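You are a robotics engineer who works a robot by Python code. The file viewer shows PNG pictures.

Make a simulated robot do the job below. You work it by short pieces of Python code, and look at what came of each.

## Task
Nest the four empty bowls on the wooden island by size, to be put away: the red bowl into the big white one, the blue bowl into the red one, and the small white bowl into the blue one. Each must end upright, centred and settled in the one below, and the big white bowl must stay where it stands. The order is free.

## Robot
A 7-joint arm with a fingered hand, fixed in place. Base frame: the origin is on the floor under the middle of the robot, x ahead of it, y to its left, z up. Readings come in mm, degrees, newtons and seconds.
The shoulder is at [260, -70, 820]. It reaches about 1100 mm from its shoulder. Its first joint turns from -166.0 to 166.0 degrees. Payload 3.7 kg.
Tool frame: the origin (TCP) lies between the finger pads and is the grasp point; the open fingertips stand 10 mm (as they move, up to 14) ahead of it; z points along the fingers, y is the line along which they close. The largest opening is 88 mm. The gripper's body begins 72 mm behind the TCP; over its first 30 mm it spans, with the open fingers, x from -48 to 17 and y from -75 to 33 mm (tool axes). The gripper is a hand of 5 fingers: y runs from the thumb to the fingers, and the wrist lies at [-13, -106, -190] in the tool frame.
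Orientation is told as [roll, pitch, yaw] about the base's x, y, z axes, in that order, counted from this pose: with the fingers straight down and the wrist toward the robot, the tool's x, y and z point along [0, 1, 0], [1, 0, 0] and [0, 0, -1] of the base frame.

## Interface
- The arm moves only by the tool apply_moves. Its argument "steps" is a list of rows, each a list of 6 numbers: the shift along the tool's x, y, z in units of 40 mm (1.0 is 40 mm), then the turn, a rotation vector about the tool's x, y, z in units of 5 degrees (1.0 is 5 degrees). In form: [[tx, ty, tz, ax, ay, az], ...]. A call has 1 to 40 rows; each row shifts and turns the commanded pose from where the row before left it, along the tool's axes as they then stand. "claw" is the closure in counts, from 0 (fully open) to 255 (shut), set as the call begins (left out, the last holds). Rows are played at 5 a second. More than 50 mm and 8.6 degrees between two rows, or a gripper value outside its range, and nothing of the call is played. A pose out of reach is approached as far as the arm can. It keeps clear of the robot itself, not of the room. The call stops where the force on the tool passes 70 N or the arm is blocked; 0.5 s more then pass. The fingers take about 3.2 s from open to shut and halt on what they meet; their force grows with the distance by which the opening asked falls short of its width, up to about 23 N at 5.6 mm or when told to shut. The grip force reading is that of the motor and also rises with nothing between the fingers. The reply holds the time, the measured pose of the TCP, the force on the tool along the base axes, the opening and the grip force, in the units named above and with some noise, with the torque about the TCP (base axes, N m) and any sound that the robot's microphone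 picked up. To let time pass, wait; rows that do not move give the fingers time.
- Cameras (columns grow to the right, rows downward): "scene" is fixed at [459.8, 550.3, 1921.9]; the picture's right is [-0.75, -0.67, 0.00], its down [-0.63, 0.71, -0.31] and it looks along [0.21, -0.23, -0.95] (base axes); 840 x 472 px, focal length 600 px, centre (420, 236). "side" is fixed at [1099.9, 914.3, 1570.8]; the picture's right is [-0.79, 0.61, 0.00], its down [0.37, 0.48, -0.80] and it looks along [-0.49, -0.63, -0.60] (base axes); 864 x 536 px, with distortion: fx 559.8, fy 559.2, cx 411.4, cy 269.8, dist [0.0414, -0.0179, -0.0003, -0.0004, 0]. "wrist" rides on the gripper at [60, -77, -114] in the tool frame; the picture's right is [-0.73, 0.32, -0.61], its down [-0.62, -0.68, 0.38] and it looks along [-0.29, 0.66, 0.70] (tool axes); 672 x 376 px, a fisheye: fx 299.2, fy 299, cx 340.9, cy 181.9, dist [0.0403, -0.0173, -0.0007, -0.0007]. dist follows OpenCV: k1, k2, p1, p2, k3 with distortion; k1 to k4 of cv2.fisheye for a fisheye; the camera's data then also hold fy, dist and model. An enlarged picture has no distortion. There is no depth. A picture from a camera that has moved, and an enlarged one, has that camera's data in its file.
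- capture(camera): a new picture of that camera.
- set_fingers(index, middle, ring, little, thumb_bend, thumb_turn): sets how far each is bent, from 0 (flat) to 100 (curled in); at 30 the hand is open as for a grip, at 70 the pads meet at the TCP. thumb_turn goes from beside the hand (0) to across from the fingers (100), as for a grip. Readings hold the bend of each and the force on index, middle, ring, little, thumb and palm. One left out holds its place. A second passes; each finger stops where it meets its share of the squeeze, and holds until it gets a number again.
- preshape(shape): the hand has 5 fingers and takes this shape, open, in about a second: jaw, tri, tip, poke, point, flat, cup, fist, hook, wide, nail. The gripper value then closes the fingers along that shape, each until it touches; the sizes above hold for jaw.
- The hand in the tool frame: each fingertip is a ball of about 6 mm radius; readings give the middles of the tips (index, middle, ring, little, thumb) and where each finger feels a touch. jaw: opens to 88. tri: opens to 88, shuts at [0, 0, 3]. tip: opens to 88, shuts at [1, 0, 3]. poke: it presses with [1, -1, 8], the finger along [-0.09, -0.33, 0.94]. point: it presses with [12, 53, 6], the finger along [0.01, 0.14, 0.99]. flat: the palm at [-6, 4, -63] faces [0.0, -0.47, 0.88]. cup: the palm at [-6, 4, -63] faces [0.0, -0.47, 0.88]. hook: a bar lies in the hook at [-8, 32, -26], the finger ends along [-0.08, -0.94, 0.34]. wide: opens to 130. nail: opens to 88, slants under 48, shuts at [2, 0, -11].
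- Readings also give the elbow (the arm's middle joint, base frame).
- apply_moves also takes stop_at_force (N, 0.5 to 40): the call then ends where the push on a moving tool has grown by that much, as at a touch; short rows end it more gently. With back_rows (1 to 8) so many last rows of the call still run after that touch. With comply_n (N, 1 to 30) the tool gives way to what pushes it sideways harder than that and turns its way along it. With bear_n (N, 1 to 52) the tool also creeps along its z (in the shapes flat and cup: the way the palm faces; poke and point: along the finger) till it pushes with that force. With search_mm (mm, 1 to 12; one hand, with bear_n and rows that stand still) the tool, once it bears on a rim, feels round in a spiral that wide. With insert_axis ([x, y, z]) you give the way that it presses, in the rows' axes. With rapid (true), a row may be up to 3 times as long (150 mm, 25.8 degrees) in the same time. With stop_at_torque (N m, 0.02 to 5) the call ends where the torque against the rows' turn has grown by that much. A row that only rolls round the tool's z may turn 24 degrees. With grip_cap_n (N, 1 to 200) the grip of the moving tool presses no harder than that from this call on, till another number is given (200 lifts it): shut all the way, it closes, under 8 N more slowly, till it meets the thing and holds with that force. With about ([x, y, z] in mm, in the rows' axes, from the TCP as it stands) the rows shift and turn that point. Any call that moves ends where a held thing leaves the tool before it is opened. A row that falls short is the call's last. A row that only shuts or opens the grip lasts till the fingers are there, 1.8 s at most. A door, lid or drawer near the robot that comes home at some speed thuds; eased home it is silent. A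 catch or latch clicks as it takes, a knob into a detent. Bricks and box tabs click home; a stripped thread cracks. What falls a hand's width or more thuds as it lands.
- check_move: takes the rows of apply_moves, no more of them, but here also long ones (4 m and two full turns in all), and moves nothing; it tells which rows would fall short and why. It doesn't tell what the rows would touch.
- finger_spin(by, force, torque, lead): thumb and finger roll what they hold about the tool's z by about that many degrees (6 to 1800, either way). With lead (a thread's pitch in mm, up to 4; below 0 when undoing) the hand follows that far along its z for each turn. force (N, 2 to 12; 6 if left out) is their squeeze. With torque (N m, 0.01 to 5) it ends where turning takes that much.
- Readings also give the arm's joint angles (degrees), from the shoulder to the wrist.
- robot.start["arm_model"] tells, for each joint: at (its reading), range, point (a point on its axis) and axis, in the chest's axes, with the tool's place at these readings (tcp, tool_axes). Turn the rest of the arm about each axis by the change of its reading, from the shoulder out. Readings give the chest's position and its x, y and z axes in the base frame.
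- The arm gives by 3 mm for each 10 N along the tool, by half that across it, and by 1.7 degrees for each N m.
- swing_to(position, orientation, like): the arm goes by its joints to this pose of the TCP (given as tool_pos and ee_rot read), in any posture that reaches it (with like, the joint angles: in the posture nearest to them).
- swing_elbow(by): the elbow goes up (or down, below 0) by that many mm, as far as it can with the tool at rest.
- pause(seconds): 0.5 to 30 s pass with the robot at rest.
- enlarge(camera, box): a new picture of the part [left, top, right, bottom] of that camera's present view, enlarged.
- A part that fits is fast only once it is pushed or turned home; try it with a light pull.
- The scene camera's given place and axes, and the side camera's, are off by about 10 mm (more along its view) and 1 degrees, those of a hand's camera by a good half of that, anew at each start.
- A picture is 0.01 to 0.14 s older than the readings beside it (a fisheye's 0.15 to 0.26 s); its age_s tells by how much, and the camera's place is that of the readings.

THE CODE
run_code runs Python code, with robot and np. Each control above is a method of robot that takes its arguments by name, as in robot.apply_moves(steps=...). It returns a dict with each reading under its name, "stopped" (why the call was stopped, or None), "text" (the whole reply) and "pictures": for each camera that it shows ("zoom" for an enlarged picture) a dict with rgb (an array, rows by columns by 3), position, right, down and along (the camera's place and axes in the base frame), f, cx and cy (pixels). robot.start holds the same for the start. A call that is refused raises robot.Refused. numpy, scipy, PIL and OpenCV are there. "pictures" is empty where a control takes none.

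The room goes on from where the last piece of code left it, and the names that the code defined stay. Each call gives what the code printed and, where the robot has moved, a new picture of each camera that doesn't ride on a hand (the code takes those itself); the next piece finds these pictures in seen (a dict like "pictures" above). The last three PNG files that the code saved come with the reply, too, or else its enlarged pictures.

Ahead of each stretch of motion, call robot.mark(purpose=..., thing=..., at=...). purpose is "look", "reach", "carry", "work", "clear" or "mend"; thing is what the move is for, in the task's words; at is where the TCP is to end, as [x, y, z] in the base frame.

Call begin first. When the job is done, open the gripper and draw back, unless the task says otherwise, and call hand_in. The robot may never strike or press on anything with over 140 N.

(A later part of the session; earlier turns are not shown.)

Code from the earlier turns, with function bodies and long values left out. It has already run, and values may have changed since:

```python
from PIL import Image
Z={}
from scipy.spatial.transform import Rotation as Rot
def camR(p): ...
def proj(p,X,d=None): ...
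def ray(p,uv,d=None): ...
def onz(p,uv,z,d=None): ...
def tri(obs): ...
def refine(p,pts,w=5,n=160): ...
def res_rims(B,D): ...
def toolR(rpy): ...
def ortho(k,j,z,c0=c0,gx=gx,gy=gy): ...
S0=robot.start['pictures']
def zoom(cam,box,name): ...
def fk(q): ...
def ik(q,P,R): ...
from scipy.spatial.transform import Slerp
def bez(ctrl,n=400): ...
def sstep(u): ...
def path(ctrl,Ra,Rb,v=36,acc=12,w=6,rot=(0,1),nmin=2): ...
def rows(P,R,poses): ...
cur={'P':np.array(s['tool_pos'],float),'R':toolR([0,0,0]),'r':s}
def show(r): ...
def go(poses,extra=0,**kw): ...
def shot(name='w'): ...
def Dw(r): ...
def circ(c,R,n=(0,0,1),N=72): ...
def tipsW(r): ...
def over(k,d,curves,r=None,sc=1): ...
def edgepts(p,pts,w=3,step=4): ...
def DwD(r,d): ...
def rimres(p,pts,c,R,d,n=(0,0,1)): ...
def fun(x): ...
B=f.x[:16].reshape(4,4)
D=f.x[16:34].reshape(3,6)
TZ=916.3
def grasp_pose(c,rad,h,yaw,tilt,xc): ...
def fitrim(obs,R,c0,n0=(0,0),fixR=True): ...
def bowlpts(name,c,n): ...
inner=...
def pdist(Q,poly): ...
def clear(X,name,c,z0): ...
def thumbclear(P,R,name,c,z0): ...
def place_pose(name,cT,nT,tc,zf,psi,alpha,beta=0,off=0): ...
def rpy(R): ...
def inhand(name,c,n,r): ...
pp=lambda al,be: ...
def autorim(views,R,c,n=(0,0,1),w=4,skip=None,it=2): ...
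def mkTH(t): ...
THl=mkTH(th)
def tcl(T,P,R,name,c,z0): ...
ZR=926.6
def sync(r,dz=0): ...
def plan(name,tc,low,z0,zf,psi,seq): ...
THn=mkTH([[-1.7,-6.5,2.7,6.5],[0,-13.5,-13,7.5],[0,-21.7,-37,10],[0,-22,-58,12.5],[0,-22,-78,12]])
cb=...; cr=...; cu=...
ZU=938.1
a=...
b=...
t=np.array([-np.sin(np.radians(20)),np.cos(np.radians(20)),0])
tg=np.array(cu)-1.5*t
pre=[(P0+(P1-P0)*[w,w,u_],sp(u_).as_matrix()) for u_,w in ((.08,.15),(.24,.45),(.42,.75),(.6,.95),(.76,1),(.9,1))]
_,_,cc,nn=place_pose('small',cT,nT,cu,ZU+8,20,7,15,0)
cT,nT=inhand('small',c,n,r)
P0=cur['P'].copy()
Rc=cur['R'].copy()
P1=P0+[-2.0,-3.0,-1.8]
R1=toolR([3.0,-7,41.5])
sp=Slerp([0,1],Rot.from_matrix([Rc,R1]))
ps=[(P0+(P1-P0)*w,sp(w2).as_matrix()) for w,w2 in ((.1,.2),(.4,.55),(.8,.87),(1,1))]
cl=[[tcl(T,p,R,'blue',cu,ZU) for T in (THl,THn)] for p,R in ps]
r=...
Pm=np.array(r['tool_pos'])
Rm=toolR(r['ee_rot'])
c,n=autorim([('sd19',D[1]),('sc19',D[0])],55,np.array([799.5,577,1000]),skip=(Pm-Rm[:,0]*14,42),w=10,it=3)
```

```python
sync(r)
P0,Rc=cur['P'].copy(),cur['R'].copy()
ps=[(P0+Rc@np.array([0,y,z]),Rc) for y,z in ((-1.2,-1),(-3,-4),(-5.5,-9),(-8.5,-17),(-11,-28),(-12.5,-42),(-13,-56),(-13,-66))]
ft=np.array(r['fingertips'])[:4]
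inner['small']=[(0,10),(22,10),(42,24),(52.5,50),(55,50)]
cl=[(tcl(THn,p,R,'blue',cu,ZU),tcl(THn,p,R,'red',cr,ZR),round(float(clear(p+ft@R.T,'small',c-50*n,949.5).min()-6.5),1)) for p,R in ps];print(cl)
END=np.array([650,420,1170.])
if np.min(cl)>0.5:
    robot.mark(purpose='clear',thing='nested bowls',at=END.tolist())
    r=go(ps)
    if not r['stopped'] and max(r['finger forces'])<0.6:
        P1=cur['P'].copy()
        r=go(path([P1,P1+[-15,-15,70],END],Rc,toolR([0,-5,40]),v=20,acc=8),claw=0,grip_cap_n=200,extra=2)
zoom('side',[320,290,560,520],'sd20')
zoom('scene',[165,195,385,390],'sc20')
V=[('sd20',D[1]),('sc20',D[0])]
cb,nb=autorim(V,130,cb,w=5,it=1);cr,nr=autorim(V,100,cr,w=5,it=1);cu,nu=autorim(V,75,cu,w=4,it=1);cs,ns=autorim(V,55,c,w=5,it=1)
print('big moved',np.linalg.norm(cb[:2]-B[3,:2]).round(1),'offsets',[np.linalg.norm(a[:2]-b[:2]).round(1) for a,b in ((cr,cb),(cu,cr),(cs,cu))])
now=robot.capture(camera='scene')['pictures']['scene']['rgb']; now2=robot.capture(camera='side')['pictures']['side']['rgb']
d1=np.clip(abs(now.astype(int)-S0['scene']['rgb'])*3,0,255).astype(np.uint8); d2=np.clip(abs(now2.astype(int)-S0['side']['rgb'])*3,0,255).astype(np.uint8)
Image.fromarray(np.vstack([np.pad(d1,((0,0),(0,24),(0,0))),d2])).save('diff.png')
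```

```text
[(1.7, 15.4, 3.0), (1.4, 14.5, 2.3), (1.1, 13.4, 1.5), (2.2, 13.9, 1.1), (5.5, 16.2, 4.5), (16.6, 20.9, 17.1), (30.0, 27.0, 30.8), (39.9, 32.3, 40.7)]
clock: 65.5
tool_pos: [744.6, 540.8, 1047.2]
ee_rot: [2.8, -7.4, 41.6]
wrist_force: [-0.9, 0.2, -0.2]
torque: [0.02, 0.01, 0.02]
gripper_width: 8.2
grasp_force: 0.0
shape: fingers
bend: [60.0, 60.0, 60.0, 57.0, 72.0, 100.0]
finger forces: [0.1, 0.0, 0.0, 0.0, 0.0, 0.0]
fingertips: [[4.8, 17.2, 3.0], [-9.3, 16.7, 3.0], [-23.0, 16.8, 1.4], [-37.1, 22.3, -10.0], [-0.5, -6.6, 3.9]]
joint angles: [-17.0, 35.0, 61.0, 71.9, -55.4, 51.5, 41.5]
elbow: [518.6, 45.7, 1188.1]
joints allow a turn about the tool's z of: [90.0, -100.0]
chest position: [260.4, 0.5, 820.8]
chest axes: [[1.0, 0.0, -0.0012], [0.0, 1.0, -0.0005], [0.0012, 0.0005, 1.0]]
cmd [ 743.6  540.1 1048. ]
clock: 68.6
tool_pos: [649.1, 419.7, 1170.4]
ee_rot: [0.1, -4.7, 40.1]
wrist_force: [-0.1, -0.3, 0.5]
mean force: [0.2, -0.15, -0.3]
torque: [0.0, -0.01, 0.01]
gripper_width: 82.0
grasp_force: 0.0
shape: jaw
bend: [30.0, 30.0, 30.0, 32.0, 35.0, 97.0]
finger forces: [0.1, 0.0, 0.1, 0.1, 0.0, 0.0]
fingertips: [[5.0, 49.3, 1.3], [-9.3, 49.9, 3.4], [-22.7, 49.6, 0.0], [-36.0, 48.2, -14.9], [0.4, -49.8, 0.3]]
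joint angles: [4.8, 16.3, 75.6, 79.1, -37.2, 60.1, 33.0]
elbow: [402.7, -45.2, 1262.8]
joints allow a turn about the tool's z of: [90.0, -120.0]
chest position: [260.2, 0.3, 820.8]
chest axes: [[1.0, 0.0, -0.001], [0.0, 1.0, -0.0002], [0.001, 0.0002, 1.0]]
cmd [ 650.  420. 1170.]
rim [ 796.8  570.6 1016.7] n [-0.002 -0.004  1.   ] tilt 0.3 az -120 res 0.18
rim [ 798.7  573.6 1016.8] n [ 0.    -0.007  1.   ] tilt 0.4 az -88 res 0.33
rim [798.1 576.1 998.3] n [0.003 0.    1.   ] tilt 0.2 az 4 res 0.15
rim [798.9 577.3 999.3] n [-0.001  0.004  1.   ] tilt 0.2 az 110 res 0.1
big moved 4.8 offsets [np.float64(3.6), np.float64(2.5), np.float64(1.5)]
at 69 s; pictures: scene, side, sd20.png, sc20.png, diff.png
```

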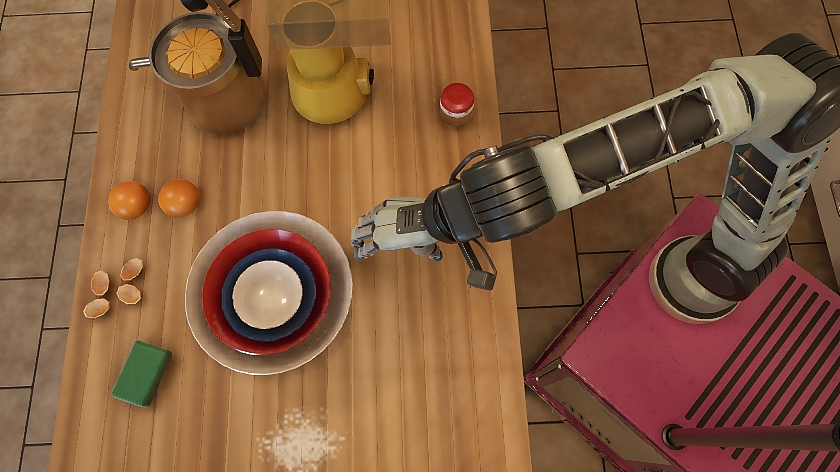

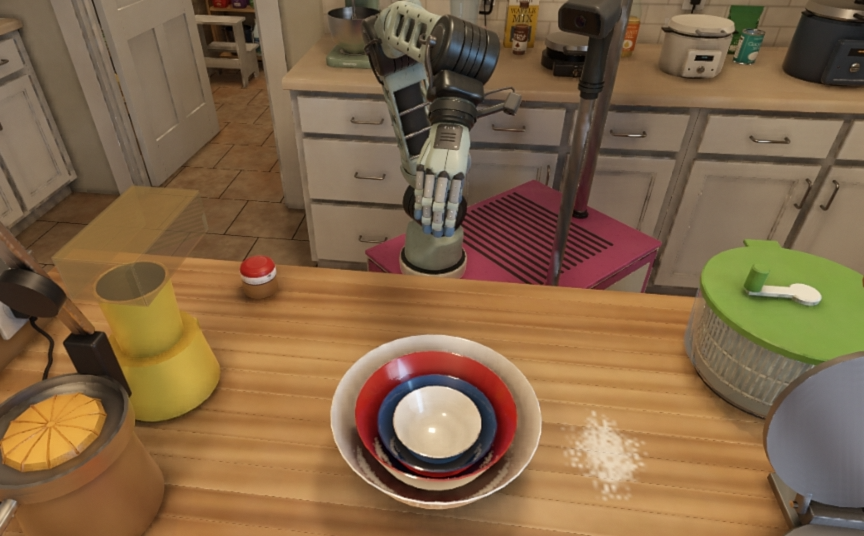

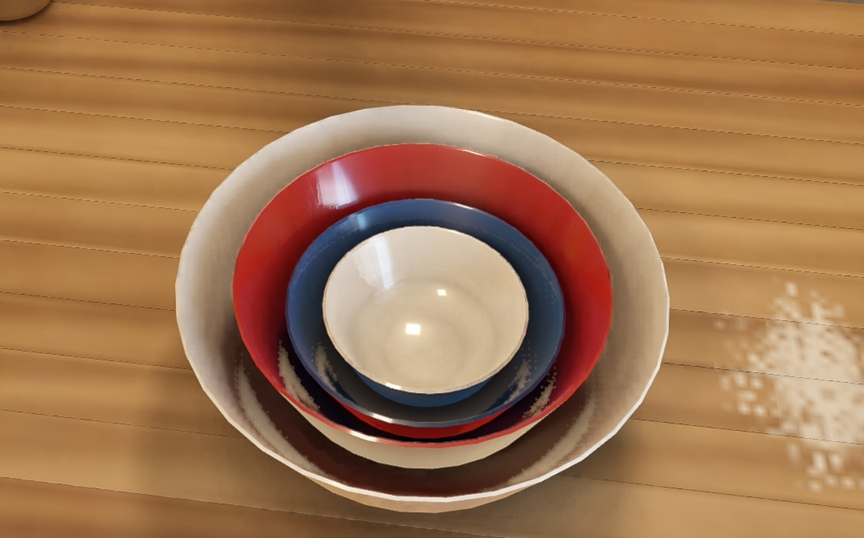

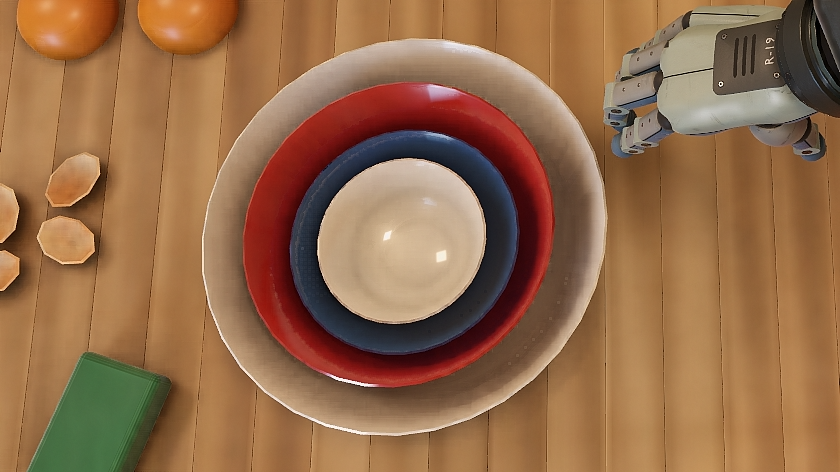

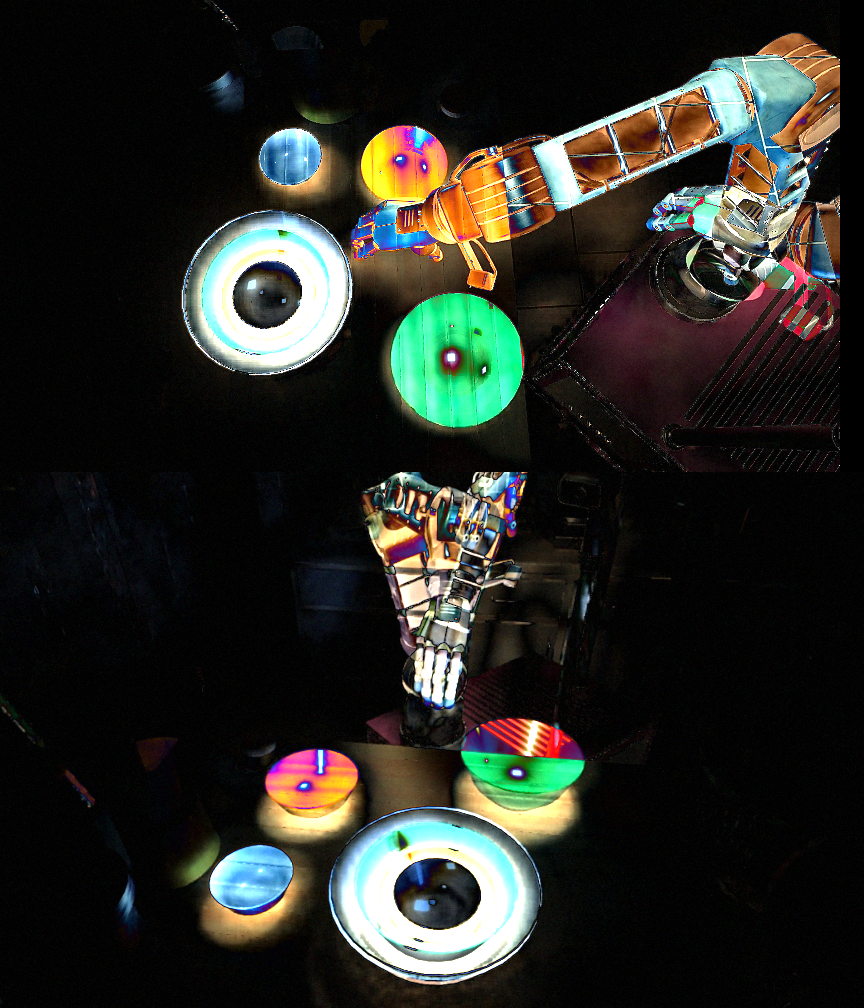

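Request:
hand_in()

```text
Handed in.
```

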